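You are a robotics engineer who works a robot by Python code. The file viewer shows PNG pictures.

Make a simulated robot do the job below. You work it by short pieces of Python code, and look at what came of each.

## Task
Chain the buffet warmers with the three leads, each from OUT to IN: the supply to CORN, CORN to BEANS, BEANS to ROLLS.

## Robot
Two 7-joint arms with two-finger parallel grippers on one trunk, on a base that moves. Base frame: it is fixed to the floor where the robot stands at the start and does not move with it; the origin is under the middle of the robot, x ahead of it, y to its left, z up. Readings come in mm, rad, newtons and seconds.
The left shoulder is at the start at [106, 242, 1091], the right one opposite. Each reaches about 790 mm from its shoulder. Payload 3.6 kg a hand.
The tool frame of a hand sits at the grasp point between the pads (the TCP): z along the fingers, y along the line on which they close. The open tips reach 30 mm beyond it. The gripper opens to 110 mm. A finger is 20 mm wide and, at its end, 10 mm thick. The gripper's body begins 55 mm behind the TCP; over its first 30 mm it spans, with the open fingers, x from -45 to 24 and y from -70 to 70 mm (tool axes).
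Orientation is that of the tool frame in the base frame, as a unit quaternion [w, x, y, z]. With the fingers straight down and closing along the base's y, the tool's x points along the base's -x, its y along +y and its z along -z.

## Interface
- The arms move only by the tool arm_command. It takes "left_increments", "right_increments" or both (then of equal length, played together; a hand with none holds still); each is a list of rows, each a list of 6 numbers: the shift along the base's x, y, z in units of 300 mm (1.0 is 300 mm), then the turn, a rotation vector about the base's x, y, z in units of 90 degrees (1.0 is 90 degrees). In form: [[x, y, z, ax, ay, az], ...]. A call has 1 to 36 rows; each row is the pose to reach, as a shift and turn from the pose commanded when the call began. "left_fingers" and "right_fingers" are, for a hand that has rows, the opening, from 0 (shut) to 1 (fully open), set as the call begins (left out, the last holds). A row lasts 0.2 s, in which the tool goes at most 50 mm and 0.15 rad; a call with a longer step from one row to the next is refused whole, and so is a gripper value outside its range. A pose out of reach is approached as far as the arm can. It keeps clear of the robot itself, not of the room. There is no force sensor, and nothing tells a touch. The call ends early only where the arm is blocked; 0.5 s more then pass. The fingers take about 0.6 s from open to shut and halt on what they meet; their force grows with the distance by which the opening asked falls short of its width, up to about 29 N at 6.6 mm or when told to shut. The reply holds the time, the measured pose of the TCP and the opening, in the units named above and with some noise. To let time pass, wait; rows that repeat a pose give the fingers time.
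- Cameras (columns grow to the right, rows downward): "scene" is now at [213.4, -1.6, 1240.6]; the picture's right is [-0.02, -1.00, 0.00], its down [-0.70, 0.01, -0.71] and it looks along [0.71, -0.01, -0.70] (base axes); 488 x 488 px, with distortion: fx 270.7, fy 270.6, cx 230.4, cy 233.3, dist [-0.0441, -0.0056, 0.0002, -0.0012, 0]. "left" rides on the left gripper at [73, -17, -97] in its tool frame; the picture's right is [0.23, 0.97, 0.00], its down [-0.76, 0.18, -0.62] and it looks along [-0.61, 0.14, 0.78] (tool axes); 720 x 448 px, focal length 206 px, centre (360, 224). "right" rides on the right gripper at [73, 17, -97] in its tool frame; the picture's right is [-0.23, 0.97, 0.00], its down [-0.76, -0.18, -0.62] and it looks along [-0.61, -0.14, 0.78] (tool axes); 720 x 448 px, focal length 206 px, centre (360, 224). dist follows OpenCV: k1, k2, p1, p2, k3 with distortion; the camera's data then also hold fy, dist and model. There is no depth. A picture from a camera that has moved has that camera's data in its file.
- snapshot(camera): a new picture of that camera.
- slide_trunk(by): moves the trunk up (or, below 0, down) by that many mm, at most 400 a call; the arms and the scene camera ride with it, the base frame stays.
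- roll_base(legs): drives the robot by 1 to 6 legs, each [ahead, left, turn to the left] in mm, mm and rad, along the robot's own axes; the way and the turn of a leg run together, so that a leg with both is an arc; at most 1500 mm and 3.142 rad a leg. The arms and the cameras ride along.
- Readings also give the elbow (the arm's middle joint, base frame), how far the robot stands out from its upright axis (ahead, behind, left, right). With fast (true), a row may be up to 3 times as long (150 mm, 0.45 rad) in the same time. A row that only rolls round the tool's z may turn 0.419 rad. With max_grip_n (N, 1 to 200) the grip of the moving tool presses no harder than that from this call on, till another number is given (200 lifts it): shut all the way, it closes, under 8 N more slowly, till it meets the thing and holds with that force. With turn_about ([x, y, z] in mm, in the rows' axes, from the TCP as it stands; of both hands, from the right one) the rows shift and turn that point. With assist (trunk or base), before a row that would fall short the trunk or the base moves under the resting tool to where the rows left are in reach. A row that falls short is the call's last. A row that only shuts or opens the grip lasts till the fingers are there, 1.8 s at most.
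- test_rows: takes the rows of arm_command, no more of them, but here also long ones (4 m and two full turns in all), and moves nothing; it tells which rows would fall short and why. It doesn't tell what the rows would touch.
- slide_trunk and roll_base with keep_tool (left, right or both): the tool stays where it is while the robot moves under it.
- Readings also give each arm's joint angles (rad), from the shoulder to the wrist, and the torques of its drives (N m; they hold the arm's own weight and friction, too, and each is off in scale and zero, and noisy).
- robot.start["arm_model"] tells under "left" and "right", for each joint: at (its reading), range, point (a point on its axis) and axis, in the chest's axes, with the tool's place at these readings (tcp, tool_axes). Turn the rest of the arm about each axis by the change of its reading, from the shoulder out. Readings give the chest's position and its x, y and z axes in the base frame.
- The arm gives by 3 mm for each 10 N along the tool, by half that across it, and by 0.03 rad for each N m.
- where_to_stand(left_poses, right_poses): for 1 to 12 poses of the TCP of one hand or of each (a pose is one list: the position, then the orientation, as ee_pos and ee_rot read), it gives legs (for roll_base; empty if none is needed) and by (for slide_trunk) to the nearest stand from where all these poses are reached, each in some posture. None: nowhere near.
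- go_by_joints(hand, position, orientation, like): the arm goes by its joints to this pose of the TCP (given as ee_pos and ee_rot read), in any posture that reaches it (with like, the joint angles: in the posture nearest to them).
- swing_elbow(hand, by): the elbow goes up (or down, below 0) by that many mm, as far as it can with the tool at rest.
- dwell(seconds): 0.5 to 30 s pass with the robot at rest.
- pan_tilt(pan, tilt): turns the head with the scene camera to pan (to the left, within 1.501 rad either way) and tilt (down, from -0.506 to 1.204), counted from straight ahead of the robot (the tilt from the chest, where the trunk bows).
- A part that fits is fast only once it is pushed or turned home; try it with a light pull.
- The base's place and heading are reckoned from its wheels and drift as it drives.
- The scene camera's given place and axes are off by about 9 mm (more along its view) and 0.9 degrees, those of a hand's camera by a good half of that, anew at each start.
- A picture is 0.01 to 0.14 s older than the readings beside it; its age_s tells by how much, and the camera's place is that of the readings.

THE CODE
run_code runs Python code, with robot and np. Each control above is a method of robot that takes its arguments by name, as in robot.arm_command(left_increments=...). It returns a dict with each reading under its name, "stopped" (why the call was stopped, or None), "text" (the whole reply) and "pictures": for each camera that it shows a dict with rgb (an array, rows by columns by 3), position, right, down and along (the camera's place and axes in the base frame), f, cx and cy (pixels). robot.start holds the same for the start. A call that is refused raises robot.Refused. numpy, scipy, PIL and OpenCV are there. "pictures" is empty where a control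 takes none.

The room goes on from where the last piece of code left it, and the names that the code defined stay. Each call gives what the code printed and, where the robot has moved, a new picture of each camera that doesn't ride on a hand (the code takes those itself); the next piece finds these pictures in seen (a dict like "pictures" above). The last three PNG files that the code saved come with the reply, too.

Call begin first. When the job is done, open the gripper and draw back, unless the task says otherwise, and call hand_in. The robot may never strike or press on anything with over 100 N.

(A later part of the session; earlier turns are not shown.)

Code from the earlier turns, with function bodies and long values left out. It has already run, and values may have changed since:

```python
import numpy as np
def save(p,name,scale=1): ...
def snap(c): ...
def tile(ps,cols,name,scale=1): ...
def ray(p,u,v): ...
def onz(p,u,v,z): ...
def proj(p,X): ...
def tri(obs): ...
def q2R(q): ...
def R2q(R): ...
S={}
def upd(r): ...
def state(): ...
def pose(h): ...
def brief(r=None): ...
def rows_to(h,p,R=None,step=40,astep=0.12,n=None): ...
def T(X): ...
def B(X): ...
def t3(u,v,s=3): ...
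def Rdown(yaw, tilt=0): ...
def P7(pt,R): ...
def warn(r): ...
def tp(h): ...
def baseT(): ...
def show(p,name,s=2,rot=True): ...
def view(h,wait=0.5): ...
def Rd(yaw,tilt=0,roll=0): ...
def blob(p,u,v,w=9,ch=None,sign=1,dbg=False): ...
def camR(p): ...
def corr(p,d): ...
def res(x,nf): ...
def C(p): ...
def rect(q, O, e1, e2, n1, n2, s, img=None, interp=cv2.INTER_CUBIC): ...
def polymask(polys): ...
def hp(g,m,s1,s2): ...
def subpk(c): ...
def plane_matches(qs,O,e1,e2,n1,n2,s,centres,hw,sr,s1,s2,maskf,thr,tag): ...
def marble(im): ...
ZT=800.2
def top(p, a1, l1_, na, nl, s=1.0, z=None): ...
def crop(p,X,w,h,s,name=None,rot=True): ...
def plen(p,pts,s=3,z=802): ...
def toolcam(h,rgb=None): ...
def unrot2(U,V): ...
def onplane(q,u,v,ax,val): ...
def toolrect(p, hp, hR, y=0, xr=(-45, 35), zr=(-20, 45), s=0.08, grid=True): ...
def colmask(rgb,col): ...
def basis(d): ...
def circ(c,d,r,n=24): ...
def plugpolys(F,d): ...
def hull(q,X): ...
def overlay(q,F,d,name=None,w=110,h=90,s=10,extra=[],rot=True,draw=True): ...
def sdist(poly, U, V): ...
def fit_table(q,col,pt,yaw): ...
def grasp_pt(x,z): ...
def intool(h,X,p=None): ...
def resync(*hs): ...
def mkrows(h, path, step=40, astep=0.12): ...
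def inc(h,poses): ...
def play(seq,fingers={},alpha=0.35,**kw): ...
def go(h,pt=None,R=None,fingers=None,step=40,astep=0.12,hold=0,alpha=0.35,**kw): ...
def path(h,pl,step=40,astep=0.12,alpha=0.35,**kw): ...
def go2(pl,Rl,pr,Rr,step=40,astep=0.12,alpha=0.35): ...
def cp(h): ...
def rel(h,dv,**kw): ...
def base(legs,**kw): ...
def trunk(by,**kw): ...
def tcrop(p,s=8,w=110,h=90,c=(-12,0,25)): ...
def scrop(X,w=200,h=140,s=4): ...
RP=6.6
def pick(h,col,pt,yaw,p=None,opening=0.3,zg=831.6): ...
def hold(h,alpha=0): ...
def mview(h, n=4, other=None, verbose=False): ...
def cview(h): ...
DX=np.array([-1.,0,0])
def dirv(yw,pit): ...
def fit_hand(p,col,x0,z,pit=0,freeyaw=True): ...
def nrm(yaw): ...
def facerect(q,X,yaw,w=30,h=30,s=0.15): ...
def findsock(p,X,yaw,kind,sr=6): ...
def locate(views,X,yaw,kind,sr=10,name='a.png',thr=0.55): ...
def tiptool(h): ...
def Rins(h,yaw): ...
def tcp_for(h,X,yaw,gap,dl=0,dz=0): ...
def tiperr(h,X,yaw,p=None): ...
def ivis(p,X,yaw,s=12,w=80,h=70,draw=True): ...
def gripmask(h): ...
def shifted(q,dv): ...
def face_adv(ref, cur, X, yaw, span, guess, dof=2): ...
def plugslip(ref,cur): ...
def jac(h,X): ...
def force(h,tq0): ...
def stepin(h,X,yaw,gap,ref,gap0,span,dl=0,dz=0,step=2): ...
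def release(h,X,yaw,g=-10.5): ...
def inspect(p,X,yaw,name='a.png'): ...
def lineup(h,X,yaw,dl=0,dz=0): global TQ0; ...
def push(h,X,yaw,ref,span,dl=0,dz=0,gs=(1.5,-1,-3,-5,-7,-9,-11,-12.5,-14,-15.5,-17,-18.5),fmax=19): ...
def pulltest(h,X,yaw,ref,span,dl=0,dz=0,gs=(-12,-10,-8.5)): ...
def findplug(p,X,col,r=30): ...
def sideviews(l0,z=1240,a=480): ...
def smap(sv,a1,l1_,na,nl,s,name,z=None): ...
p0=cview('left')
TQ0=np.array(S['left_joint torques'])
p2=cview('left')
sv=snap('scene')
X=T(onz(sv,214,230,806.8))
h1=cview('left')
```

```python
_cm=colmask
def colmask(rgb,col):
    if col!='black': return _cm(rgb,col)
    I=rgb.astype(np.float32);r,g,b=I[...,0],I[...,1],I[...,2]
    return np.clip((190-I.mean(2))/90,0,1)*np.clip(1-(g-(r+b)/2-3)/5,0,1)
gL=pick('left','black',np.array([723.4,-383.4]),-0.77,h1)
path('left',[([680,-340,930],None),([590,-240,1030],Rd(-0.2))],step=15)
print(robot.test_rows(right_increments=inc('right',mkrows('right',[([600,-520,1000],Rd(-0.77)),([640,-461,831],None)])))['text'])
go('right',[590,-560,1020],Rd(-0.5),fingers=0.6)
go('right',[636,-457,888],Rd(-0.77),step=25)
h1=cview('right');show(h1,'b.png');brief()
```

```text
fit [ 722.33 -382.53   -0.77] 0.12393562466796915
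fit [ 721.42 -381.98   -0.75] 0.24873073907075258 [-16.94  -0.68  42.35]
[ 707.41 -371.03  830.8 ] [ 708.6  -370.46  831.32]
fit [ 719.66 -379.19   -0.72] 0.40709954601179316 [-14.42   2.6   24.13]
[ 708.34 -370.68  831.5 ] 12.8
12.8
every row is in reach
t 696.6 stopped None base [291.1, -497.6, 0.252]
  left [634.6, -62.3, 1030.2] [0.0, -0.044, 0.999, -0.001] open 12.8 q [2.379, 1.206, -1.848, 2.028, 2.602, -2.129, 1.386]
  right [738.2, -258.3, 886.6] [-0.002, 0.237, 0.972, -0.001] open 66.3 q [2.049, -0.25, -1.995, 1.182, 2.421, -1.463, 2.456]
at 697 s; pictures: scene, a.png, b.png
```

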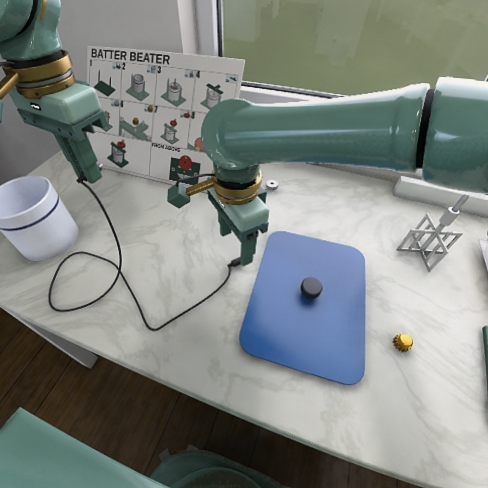

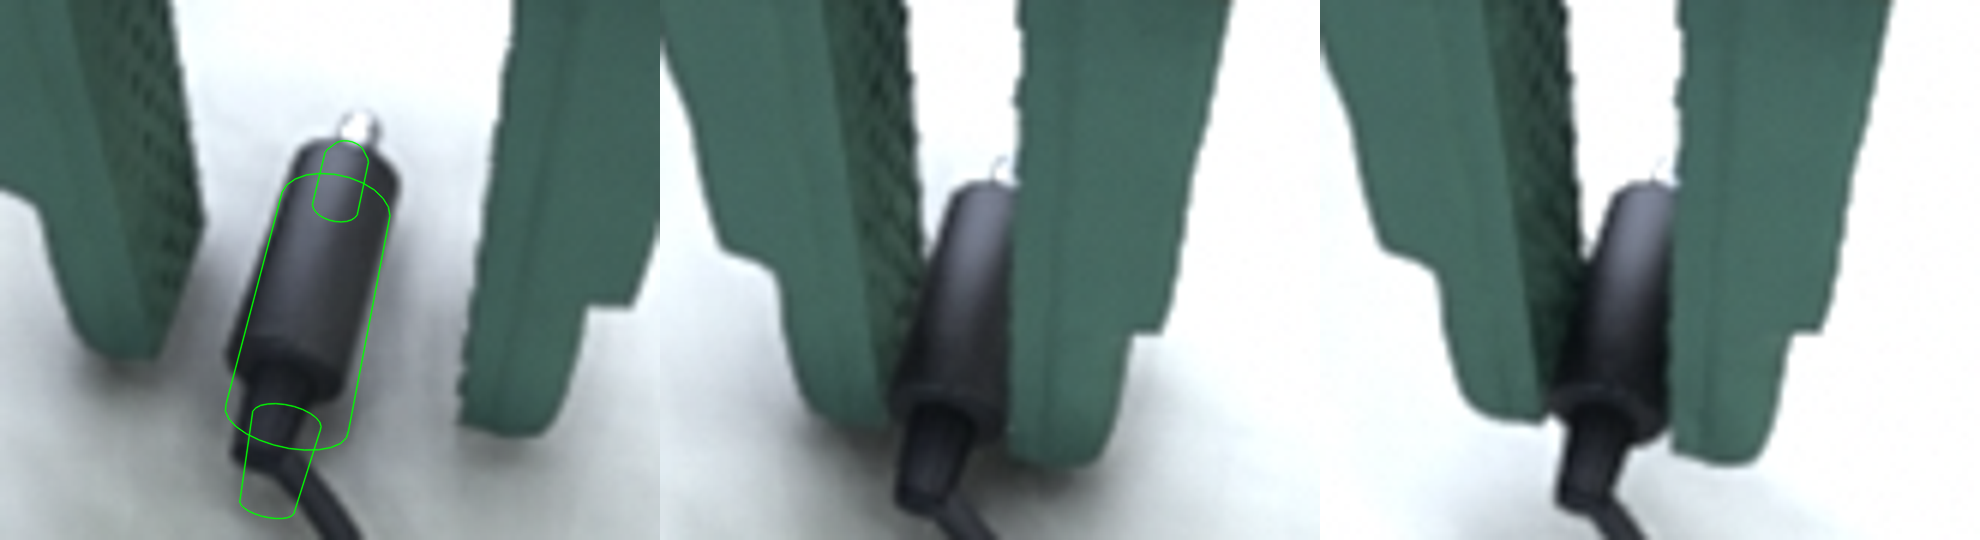

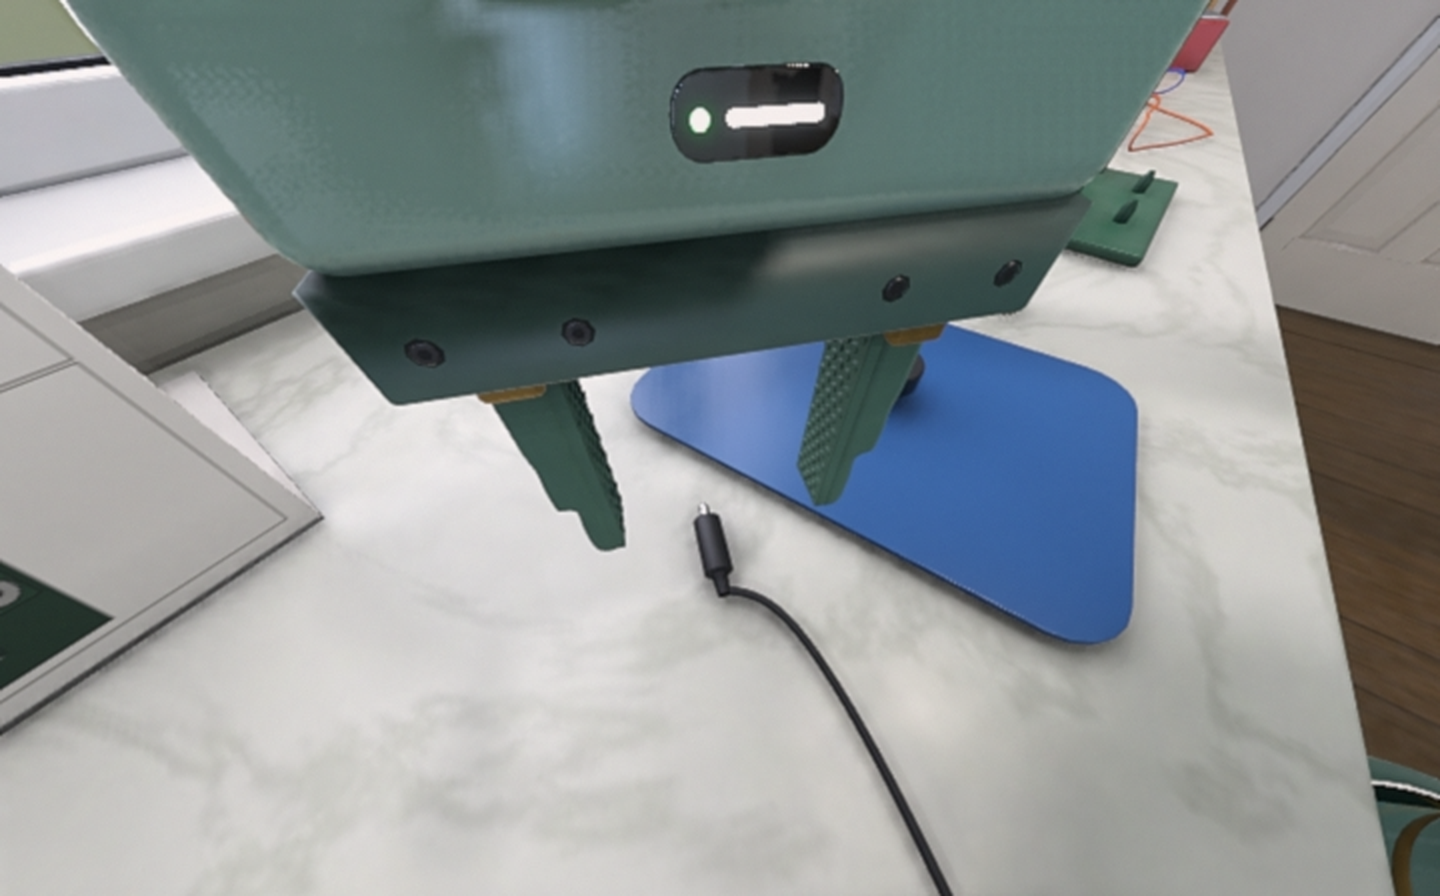

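```python
def colmask(rgb,col):
    if col!='black': return _cm(rgb,col)
    I=rgb.astype(np.float32);r,g,b=I[...,0],I[...,1],I[...,2]
    return np.clip((135-I.mean(2))/45,0,1)*np.clip(1-(g-(r+b)/2-3)/5,0,1)*np.clip(1-(b-r-20)/10,0,1)
x,(F,d),e=fit_table(C(h1),'black',[651.6,-472.8],-0.77);print(x,e)
overlay(C(h1),F,d,'b.png',s=7)
GB=17
gR=pick('right','black',x[:2],x[2],h1,opening=0.28)
```

```text
[ 650.63 -471.62   -0.77] 0.11679783746324753
fit [ 650.63 -471.62   -0.77] 0.11665927685353522
fit [ 647.59 -470.02   -0.75] 0.2639880015479937 [-13.93  -1.16  41.96]
[ 637.03 -459.32  831.1 ] [ 636.88 -459.17  831.43]
fit [ 645.45 -465.9    -0.6 ] 0.4344773942236423 [-10.56   0.84  24.51]
[ 637.23 -459.37  831.2 ] 12.5
12.5
at 703 s; pictures: scene, b.png, a.png
```

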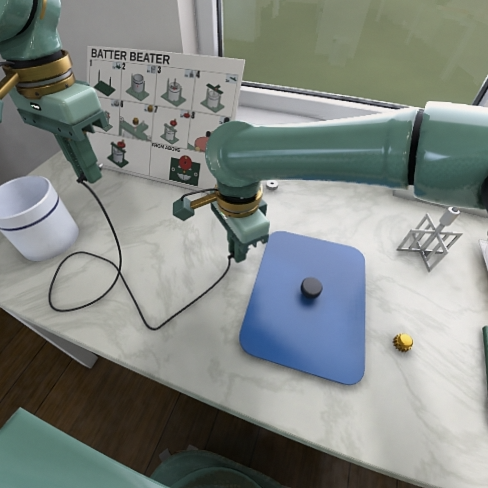

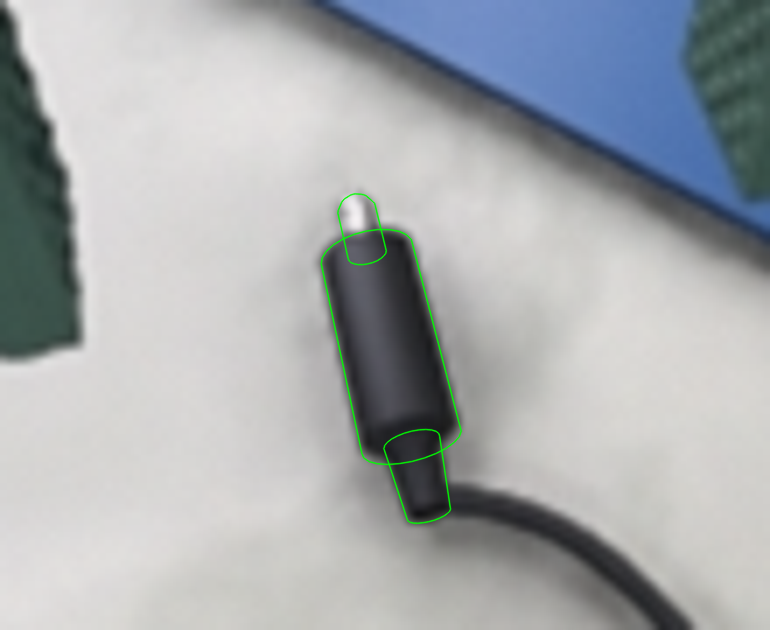

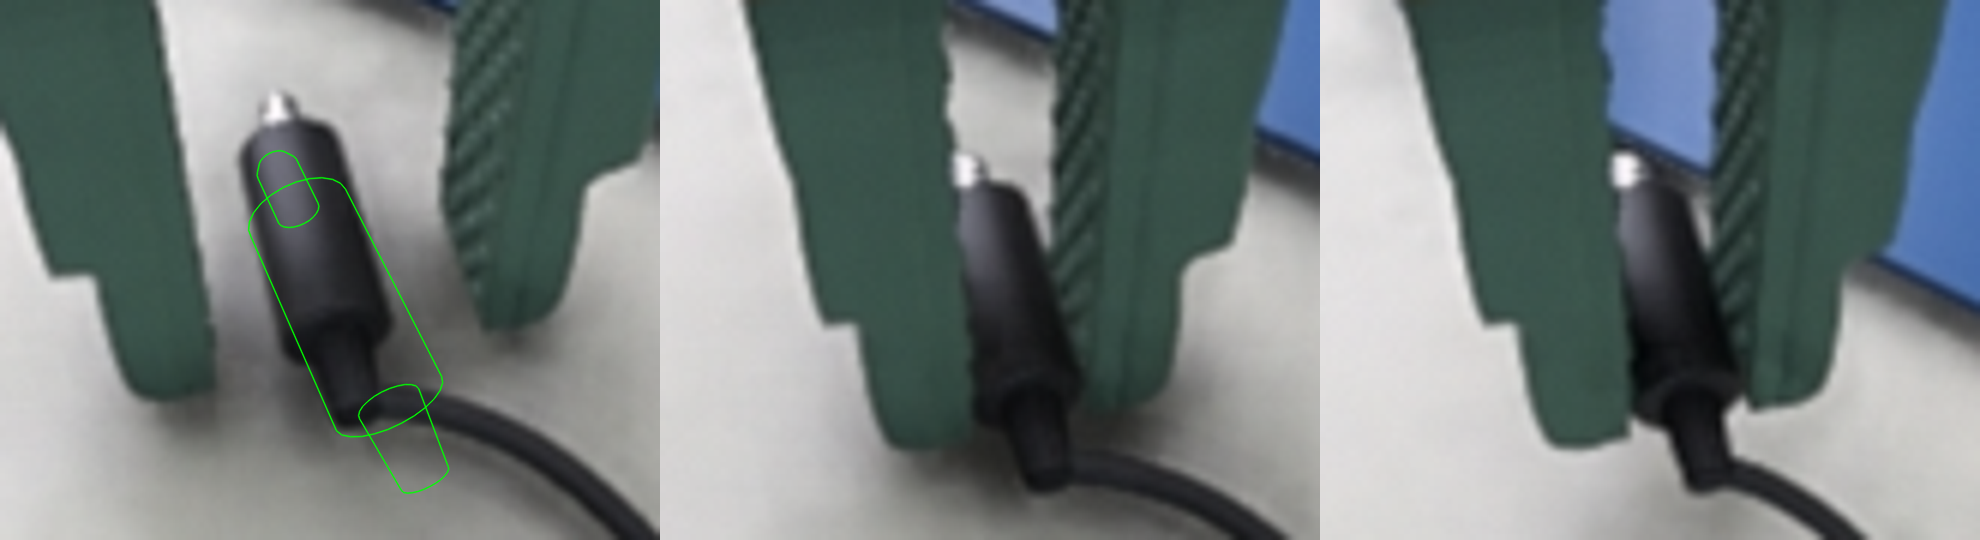

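```python
go('right',[580,-520,1040],Rd(-0.1),step=15)
go2([560,-300,1080],Rd(0),[560,-600,1080],Rd(0),step=15)
trunk(300)
base([[-70,0,0]])
upd(robot.pan_tilt(pan=0,tilt=0.8))
save(snap('scene'),'c.png',2)
sL,sR=sideviews(baseT()[0][1],z=1380,a=490)
PL={'left':(np.array([-19,-0.7,24.2]),DX),'right':(np.array([-18.7,-0.7,24.2]),DX)}
tile([overlay(toolcam('left',gL[2]['rgb']),*PL['left'],s=12,w=70,h=76),overlay(toolcam('right',gR[1]['rgb']),*PL['right'],s=12,w=70,h=76)],2,'a.png')
```

```text
chest [ 150.35 -559.55 1404.1 ]
base (array([  71.95, -558.83]), -0.033999999999999975)
at 737 s; pictures: scene, c.png, b.png, a.png
```

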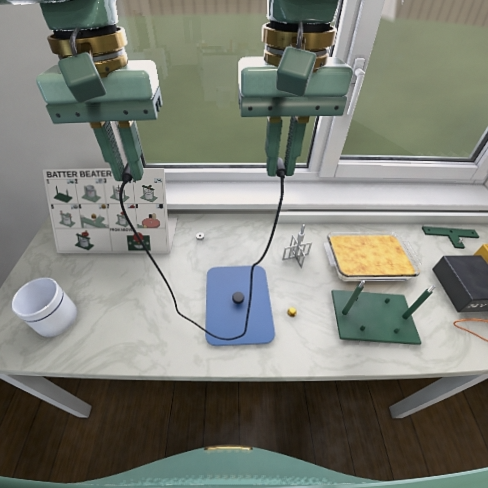

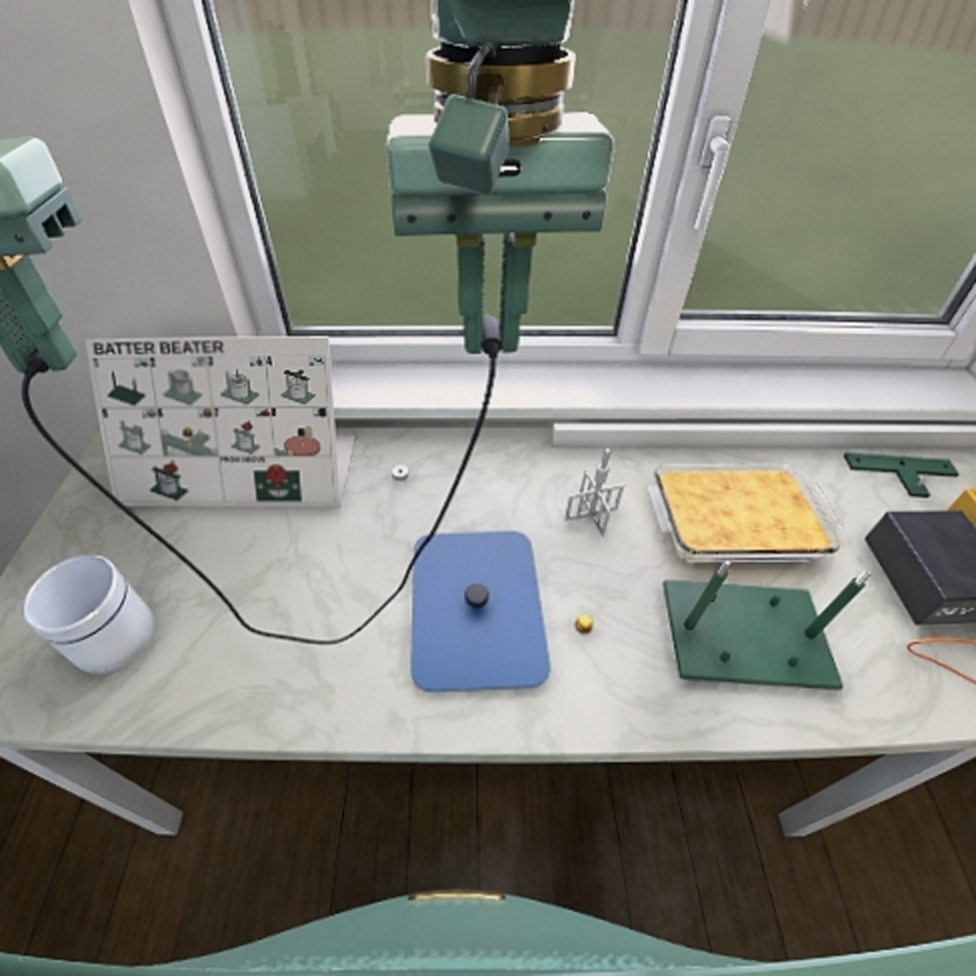

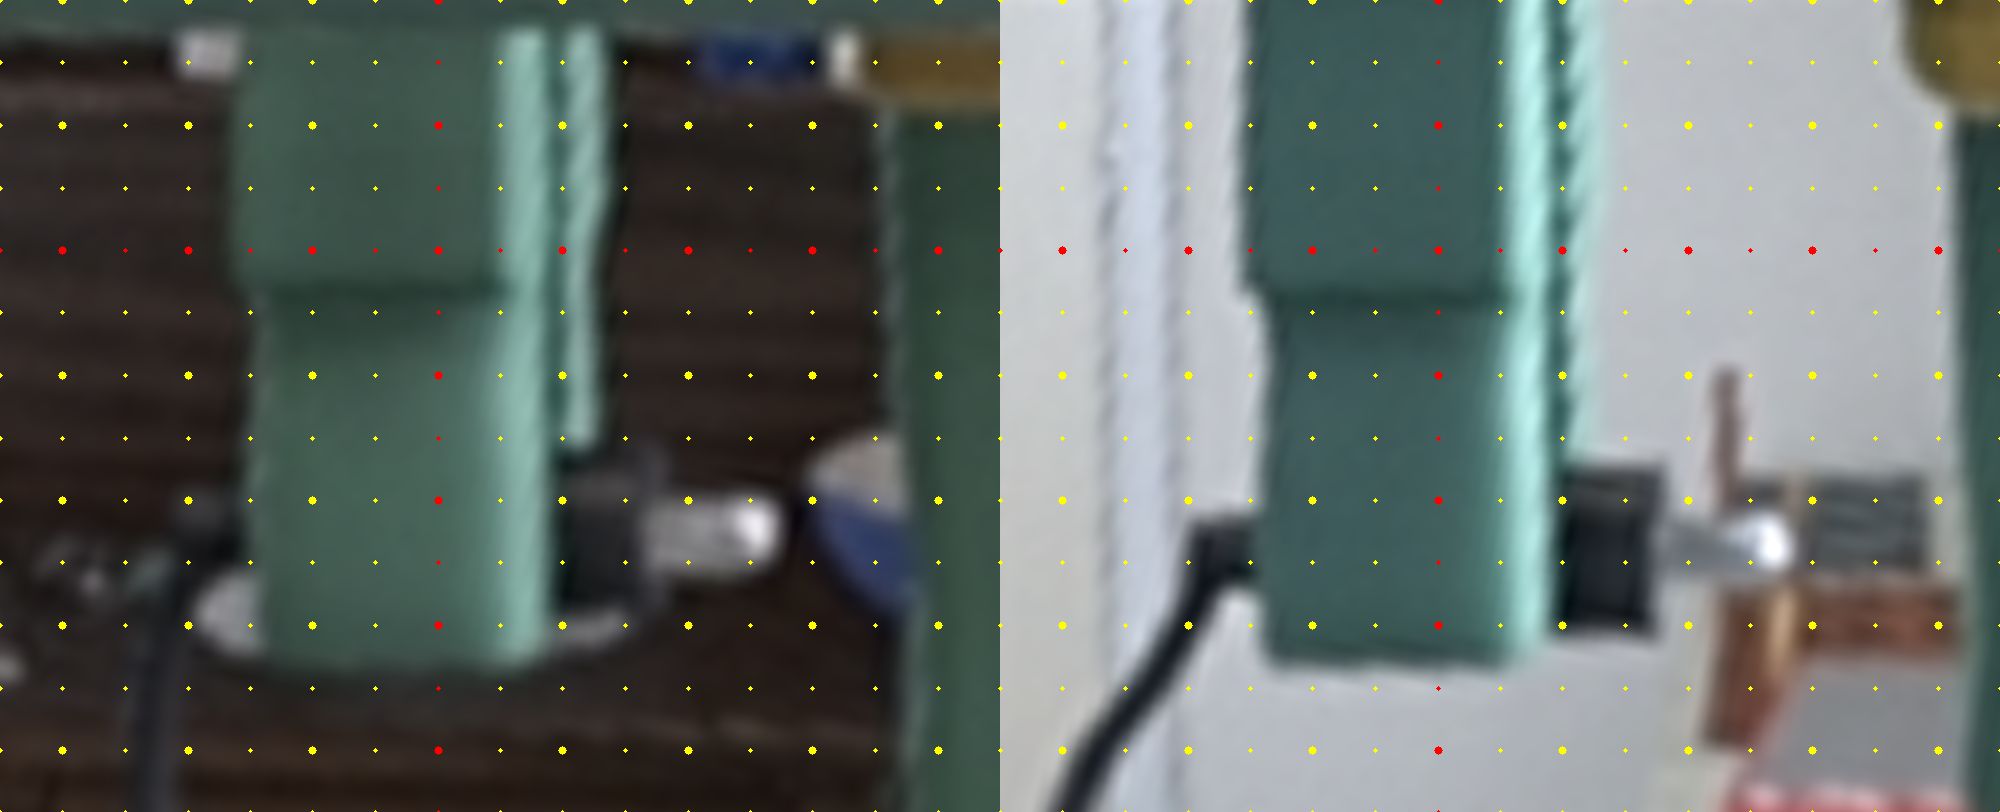

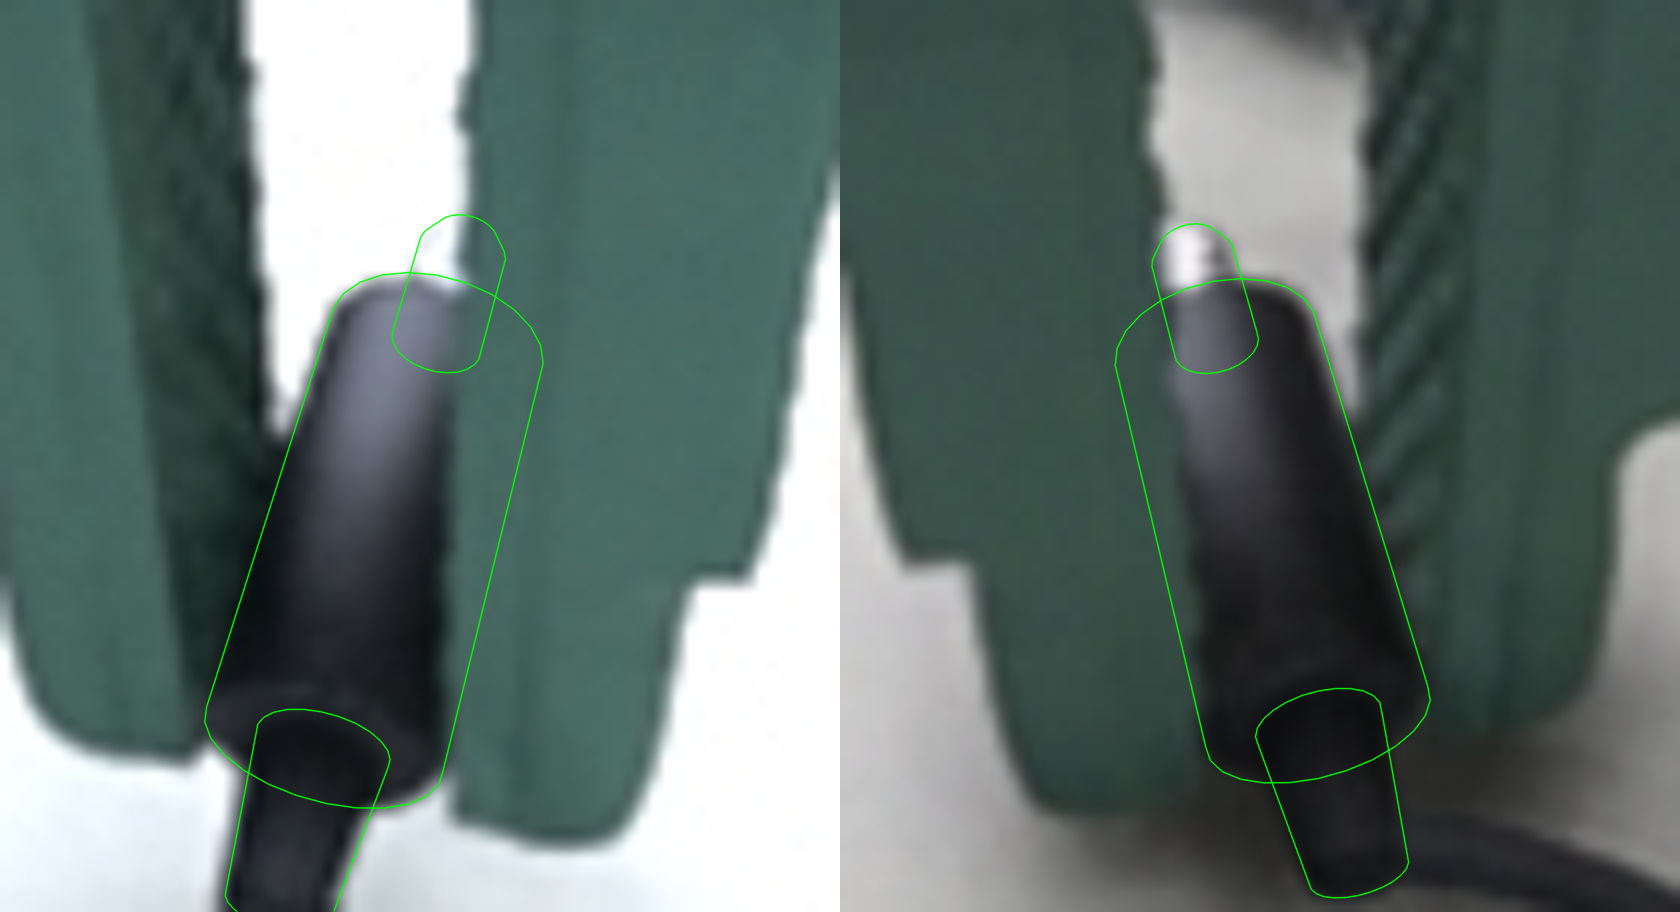

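```python
PL={'left':(np.array([-18.0,-0.7,22.9]),DX),'right':(np.array([-18.7,-0.7,24.1]),DX)}
bl=baseT()[0][1]
go2([460,bl+160,1390],Rd(-0.03),[460,bl-160,1390],Rd(-0.03),step=12)
trunk(70)
base([[0,-1330,0]])
upd(robot.dwell(seconds=2))
upd(robot.pan_tilt(pan=0,tilt=0.9))
sv=snap('scene');smap(sv,950,-1550,700,950,0.7,'b.png');print(tp('left'),tp('right'),S['left_opening'],S['right_opening'])
```

```text
chest [  73.98 -556.19 1474.  ]
base (array([   25.1 , -1903.46]), -0.053999999999999965)
[  418.65 -1751.03  1459.4 ] [  412.23 -2070.58  1459.1 ] 12.8 12.5
at 753 s; pictures: scene, b.png
```

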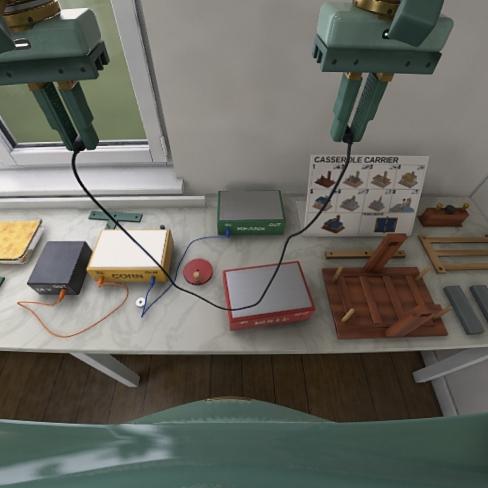

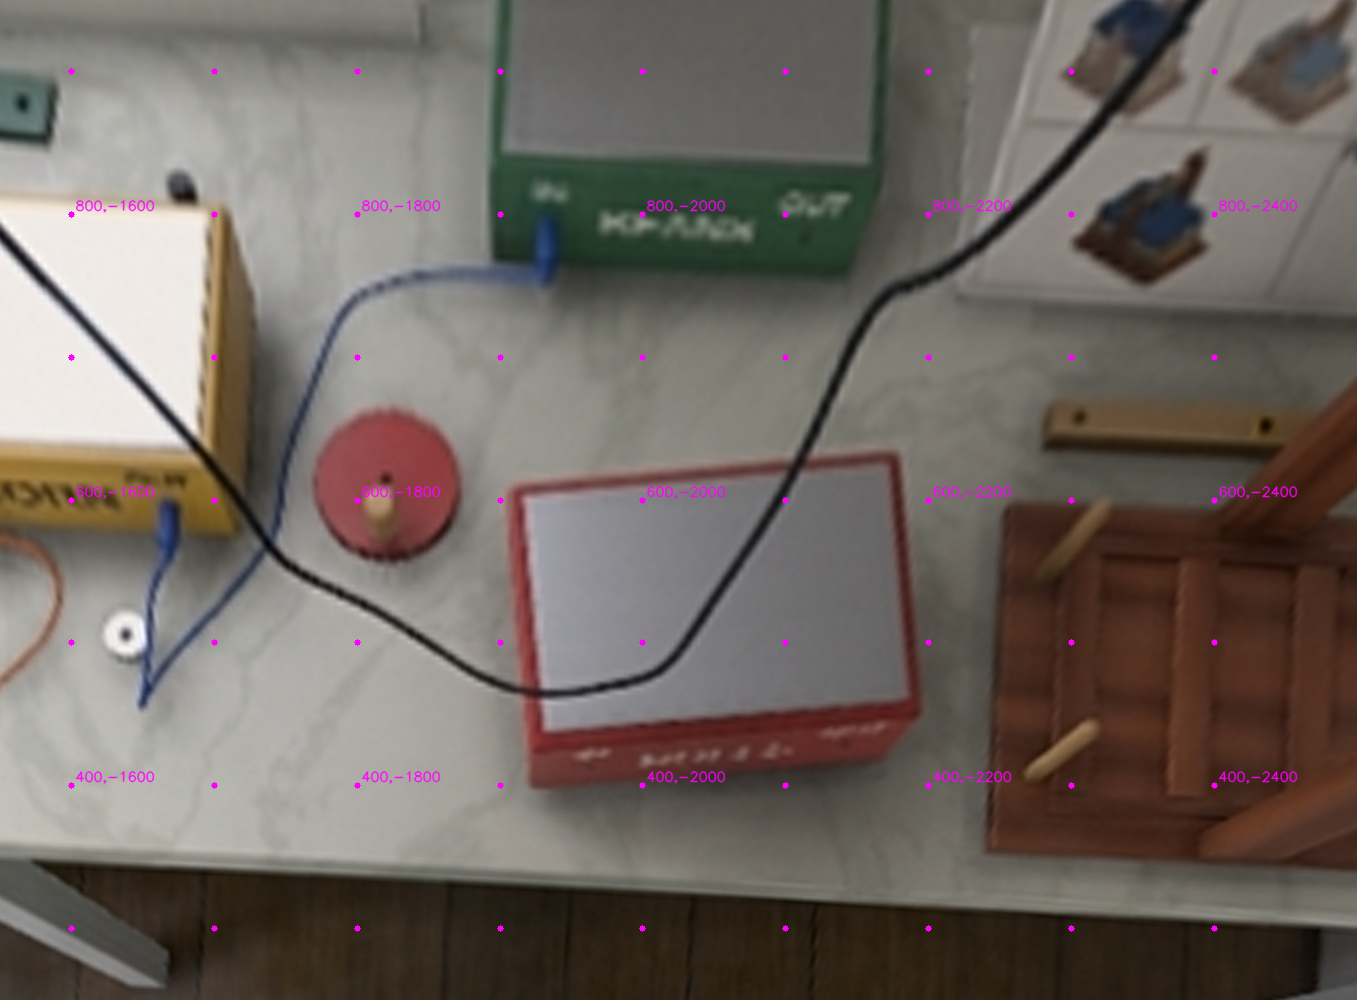

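```python
import inspect as _ins
brief()
print(baseT())
for h in ('left','right'): print(h, cp(h), tp(h))
p=snap('scene'); save(p,'scene_now.png',2)
```

```text
t 753.5 stopped None base [562.9, -1818.4, 0.233]
  left [897.2, -1560.9, 1459.4] [0.001, -0.121, 0.993, -0.003] open 12.8 q [2.346, 0.665, -1.972, 1.862, 2.742, -1.838, 1.649]
  right [981.5, -1869.2, 1459.1] [0.002, -0.122, 0.993, -0.001] open 12.5 q [2.318, 0.579, -1.957, 1.794, 2.74, -1.822, 1.637]
(array([   25.13, -1903.37]), -0.053999999999999965)
left [  418.63 -1751.44  1459.5 ] [  418.65 -1751.03  1459.4 ]
right [  412.18 -2071.09  1459.1 ] [  412.23 -2070.58  1459.1 ]
at 753 s; pictures: scene_now.png
```

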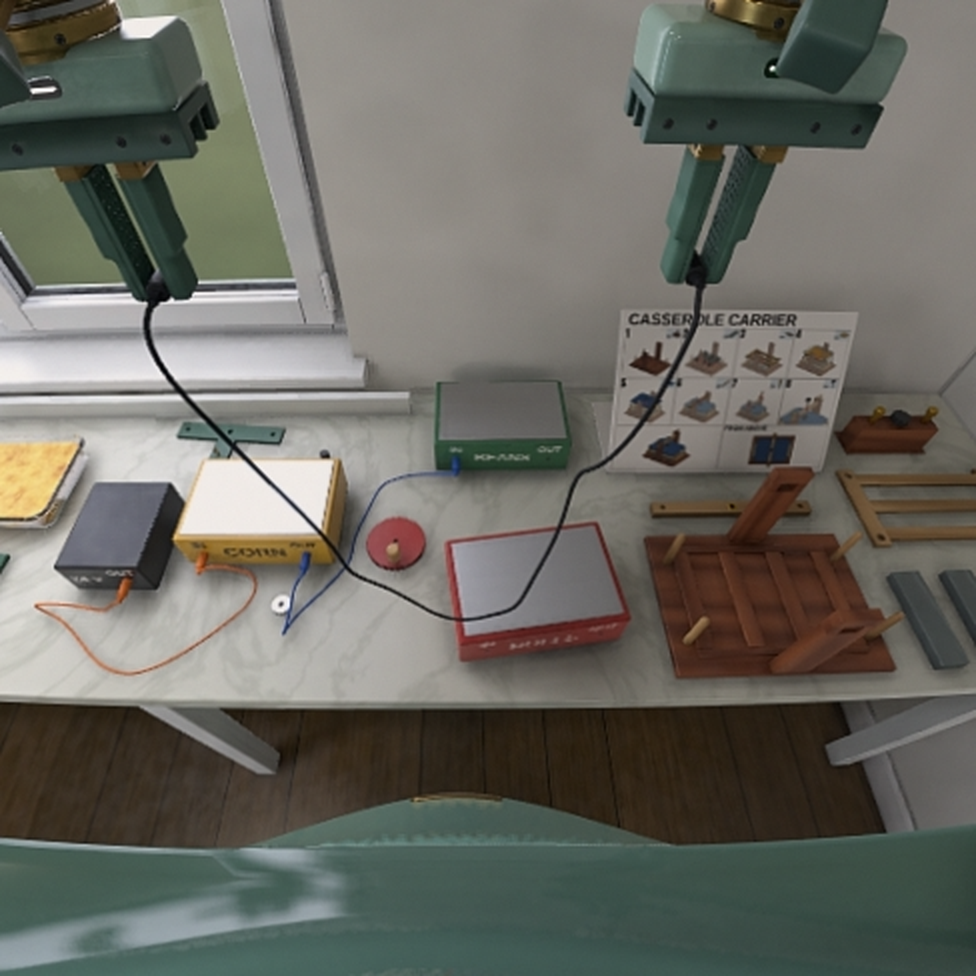

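```python
base([[60,0,0]])
brief()
go2([455,-1800,1400],Rd(-0.4),[690,-2020,1450],Rd(0.0,0.35),step=25)
brief()
upd(robot.dwell(seconds=1.5))
p=snap('scene'); save(p,'scene_now.png',2)
```

```text
base (array([   87.06, -1905.48]), -0.05799999999999997)
t 755.5 stopped None base [622.9, -1802.9, 0.229]
  left [953.5, -1548.5, 1460.6] [0.001, -0.12, 0.993, -0.003] open 12.8 q [2.346, 0.665, -1.972, 1.862, 2.742, -1.838, 1.649]
  right [1040.2, -1856.6, 1459.0] [0.002, -0.122, 0.993, -0.001] open 12.5 q [2.318, 0.579, -1.957, 1.794, 2.74, -1.822, 1.637]
t 758.0 stopped None base [622.9, -1802.9, 0.229]
  left [946.8, -1596.2, 1398.5] [-0.001, 0.055, 0.998, 0.0] open 12.8 q [2.162, 0.597, -1.878, 1.984, 2.552, -1.716, 1.463]
  right [1233.0, -1742.2, 1452.3] [0.172, -0.139, 0.975, 0.026] open 12.5 q [1.981, 0.134, -1.827, 0.897, 2.29, -1.672, 1.196]
at 759 s; pictures: scene, scene_now.png
```

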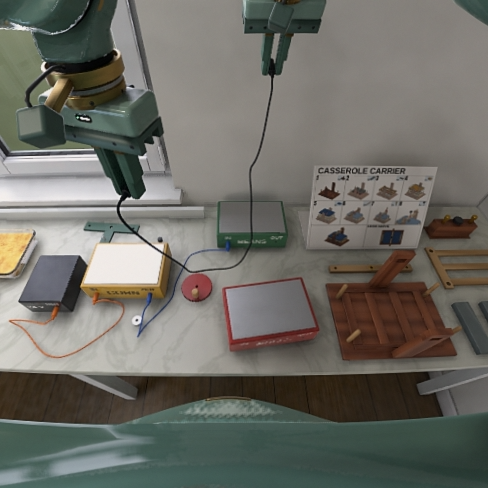

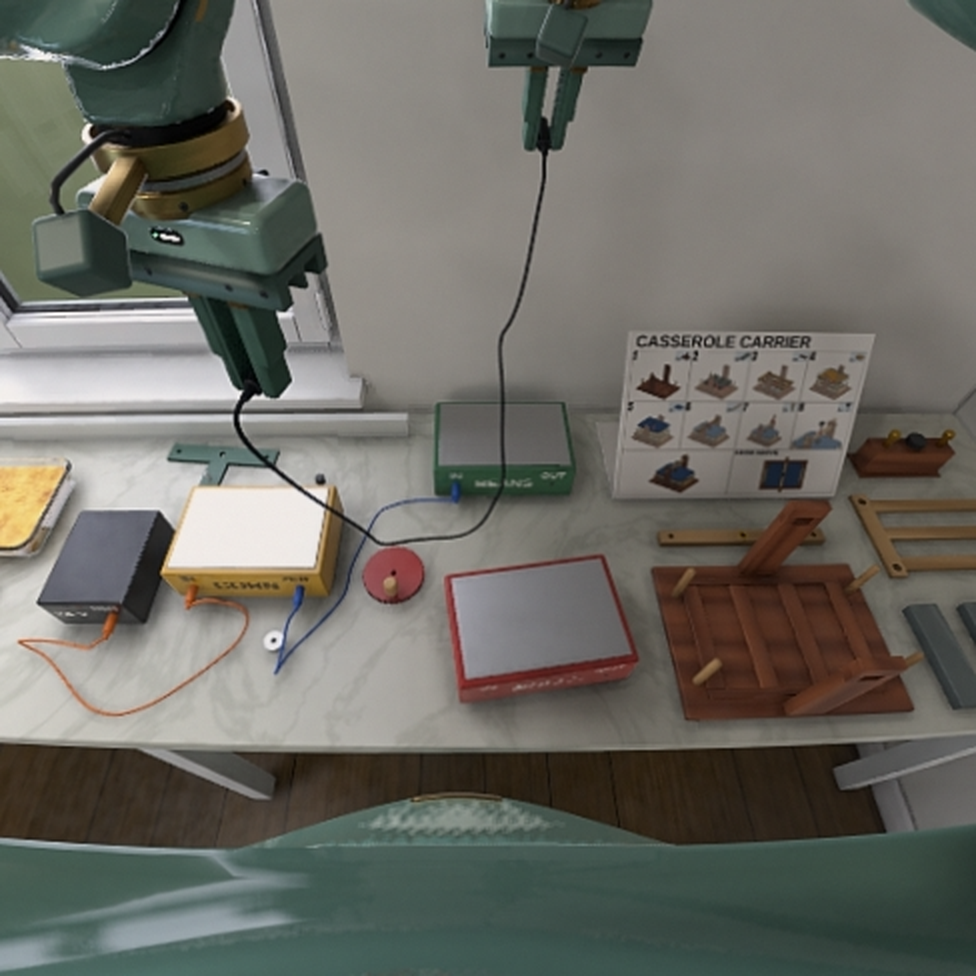

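```python
go2([455,-1810,1350],Rd(-0.4),[700,-1955,1440],Rd(0.0,0.35),step=25)
upd(robot.dwell(seconds=1.5))
brief()
ps=snap('scene'); save(ps,'scene_now.png',2)
pl=cview('left'); pr=cview('right'); show(pl,'a.png'); show(pr,'b.png')
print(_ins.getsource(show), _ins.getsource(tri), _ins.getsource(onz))
```

```text
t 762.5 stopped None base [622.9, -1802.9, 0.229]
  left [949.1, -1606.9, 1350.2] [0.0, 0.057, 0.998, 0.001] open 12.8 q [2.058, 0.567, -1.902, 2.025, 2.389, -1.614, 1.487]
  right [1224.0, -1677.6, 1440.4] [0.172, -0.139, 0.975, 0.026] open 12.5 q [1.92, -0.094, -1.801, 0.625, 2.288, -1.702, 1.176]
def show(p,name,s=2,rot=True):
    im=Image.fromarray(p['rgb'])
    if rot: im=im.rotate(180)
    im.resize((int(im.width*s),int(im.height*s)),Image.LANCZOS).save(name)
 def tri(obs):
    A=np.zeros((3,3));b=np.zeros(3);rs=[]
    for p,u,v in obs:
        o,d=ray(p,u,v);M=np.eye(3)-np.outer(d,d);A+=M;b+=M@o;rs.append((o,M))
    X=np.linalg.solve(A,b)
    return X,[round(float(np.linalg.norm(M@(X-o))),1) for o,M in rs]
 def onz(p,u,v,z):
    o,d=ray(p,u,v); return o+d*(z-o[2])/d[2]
at 764 s; pictures: scene, scene_now.png, a.png, b.png
```

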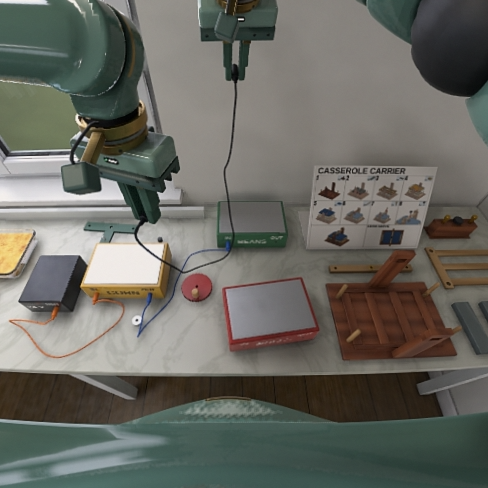

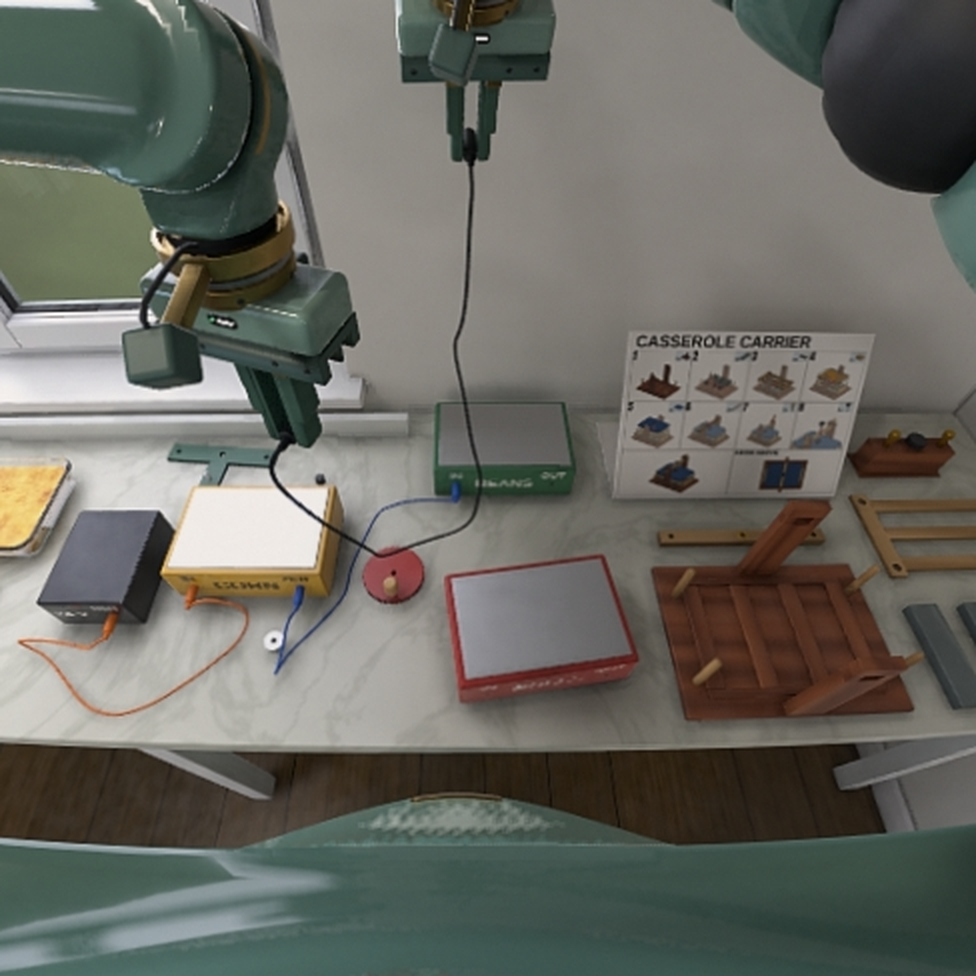

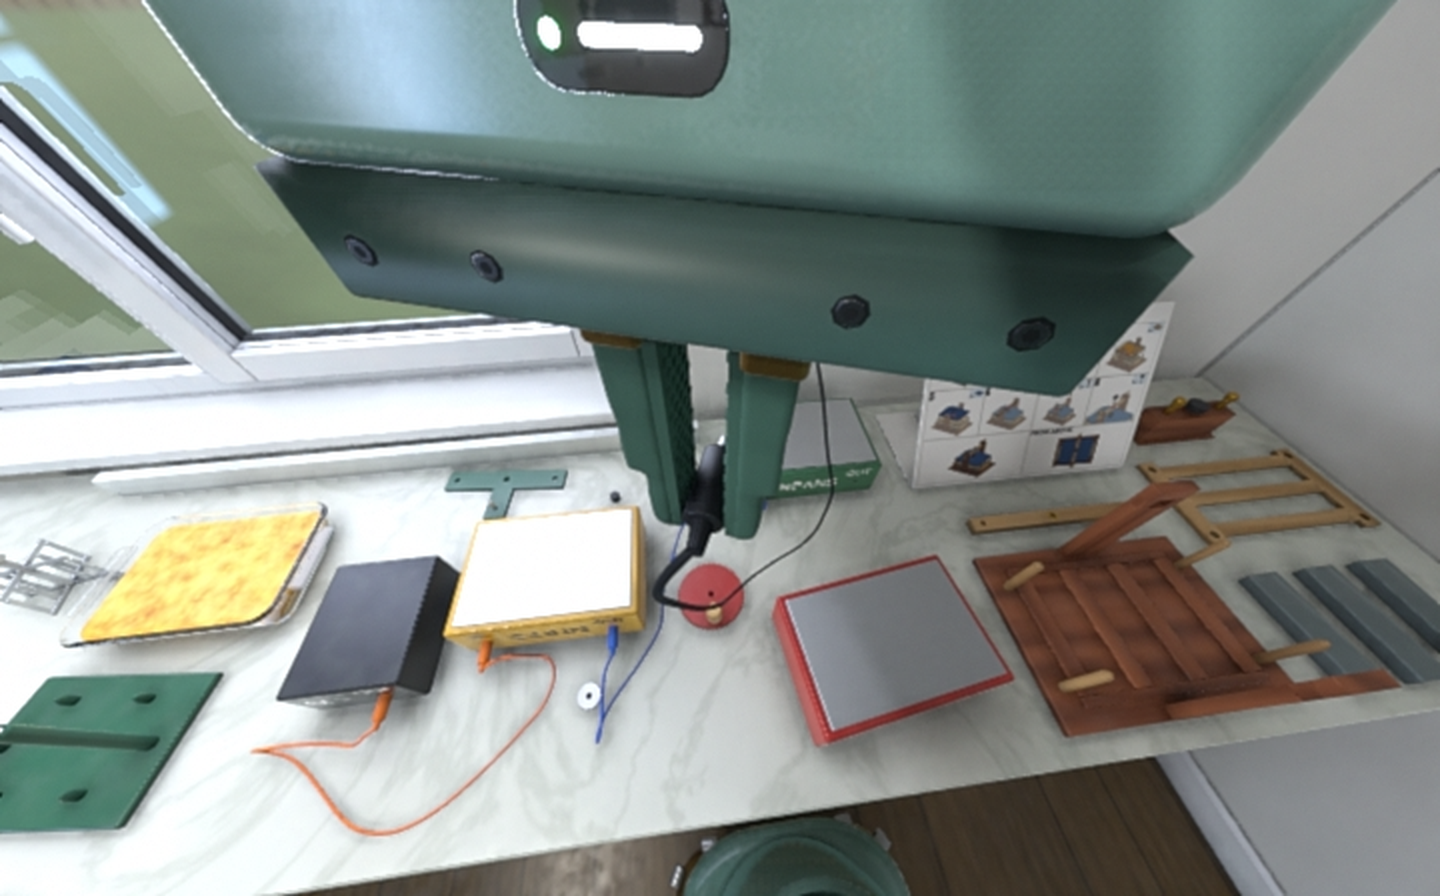

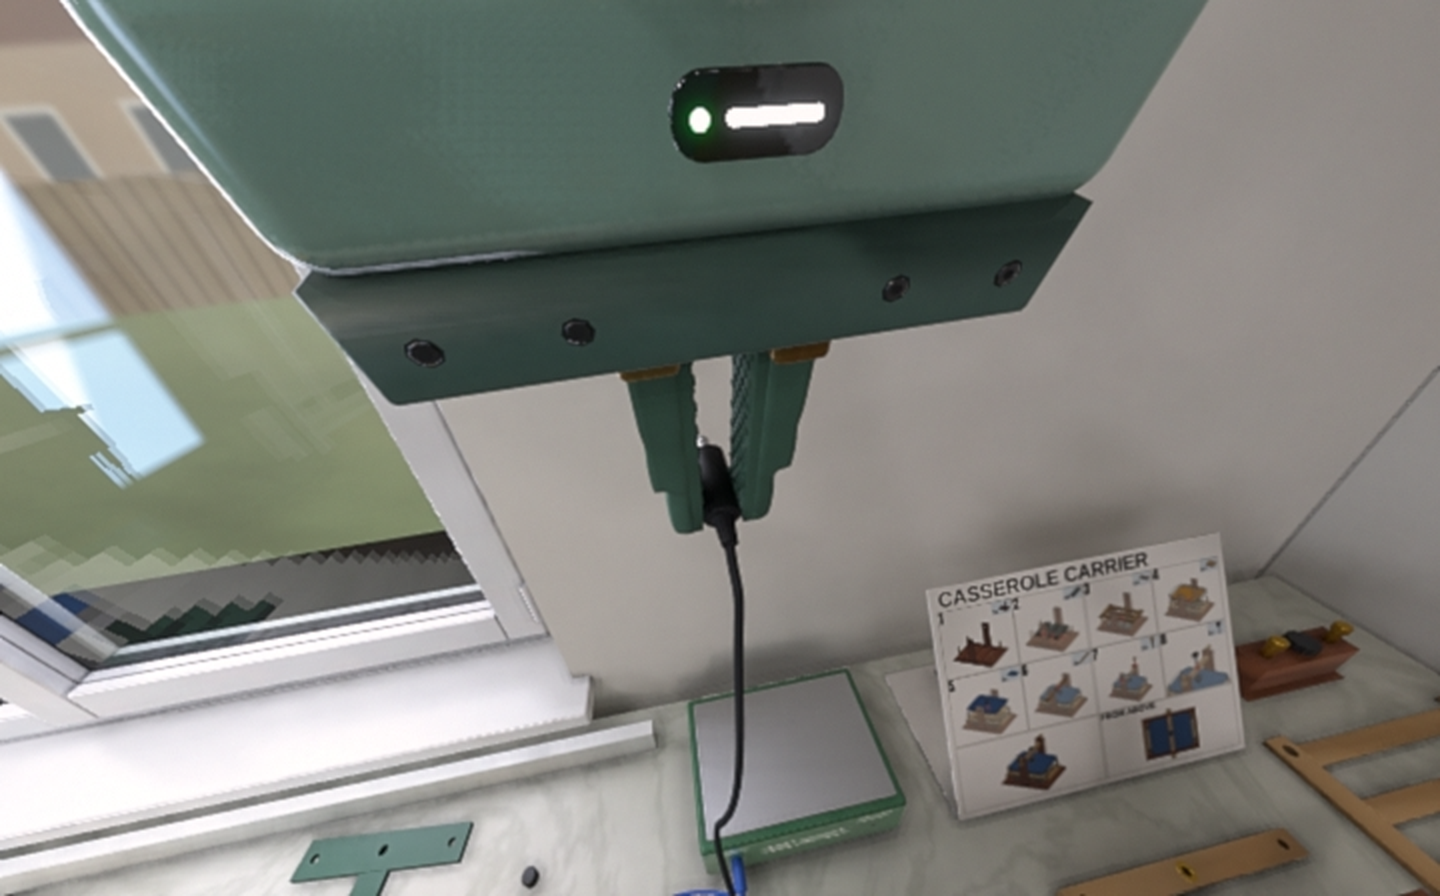

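```python
def dens(pts,n=12):
    pts=np.array(pts,float);o=[]
    for a,b in zip(pts[:-1],pts[1:]):
        for t in np.linspace(0,1,n,endpoint=False): o.append(a+(b-a)*t)
    return o
sc_pts=[(272,470),(290,498),(330,528),(380,555),(420,543),(465,527),(476,505),(478,470),(462,390)]
lf_pts=dens([(690,550),(660,590),(670,603),(715,607),(750,578),(800,545),(820,525),(832,480),(820,365)])
plc=C(pl)
for (u,v) in sc_pts:
    res=[]
    for (x,y) in lf_pts:
        X,e=tri([(ps,u/2-0.25,v/2-0.25),(plc,719-(x/2-0.25),447-(y/2-0.25))])
        res.append((e[0],T(X).round(0).tolist(),(round(x),round(y))))
    res=[r for r in res if 850<r[1][2]<1400]
    res.sort(key=lambda r:r[0]);print((u,v),res[:3])
smap(ps,850,-1600,560,750,1.6,'a.png',z=800)
```

```text
(272, 470) [(1.3, [427.0, -1792.0, 1316.0], (668, 601)), (1.3, [427.0, -1792.0, 1316.0], (669, 602)), (1.3, [426.0, -1793.0, 1317.0], (670, 603))]
(290, 498) [(2.4, [447.0, -1788.0, 1254.0], (669, 602)), (2.4, [446.0, -1788.0, 1256.0], (670, 603)), (2.5, [449.0, -1787.0, 1252.0], (668, 600))]
(330, 528) [(0.2, [479.0, -1796.0, 1154.0], (689, 605)), (0.3, [527.0, -1777.0, 1079.0], (665, 583)), (0.6, [482.0, -1794.0, 1149.0], (685, 604))]
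(380, 555) [(0.8, [521.0, -1830.0, 1023.0], (724, 600)), (1.1, [522.0, -1828.0, 1019.0], (721, 602)), (2.6, [520.0, -1831.0, 1027.0], (727, 597))]
(420, 543) [(0.4, [557.0, -1877.0, 987.0], (758, 572)), (2.2, [560.0, -1875.0, 978.0], (754, 575)), (2.9, [553.0, -1879.0, 997.0], (762, 570))]
(465, 527) [(0.1, [588.0, -1939.0, 971.0], (800, 545)), (1.4, [587.0, -1939.0, 975.0], (802, 543)), (2.6, [592.0, -1938.0, 960.0], (796, 548))]
(476, 505) [(1.0, [585.0, -1953.0, 1029.0], (821, 521)), (1.1, [583.0, -1952.0, 1029.0], (820, 525)), (2.4, [584.0, -1952.0, 1025.0], (818, 527))]
(478, 470) [(0.8, [595.0, -1955.0, 1091.0], (831, 484)), (1.2, [593.0, -1954.0, 1090.0], (830, 488)), (2.8, [596.0, -1955.0, 1093.0], (832, 480))]
(462, 390) [(1.2, [626.0, -1936.0, 1194.0], (823, 394)), (3.0, [631.0, -1937.0, 1196.0], (822, 384)), (5.3, [619.0, -1935.0, 1195.0], (824, 403))]
at 764 s; pictures: a.png
```

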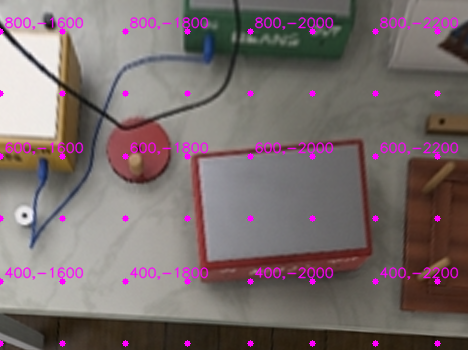

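```python
go2([445,-1865,1270],Rd(-0.4),[705,-1915,1390],Rd(0.0,0.42),step=20)
upd(robot.dwell(seconds=1.5))
brief()
ps=snap('scene'); save(ps,'scene_now.png',2)
pl=cview('left'); show(pl,'a.png')
```

```text
t 767.5 stopped None base [622.9, -1802.9, 0.229]
  left [955.8, -1662.9, 1270.0] [0.0, 0.057, 0.998, 0.001] open 12.8 q [1.876, 0.379, -1.946, 1.981, 2.149, -1.456, 1.595]
  right [1218.6, -1636.1, 1389.5] [0.205, -0.14, 0.968, 0.027] open 12.5 q [1.857, -0.171, -1.894, 0.648, 2.18, -1.506, 1.197]
at 768 s; pictures: scene, scene_now.png, a.png
```

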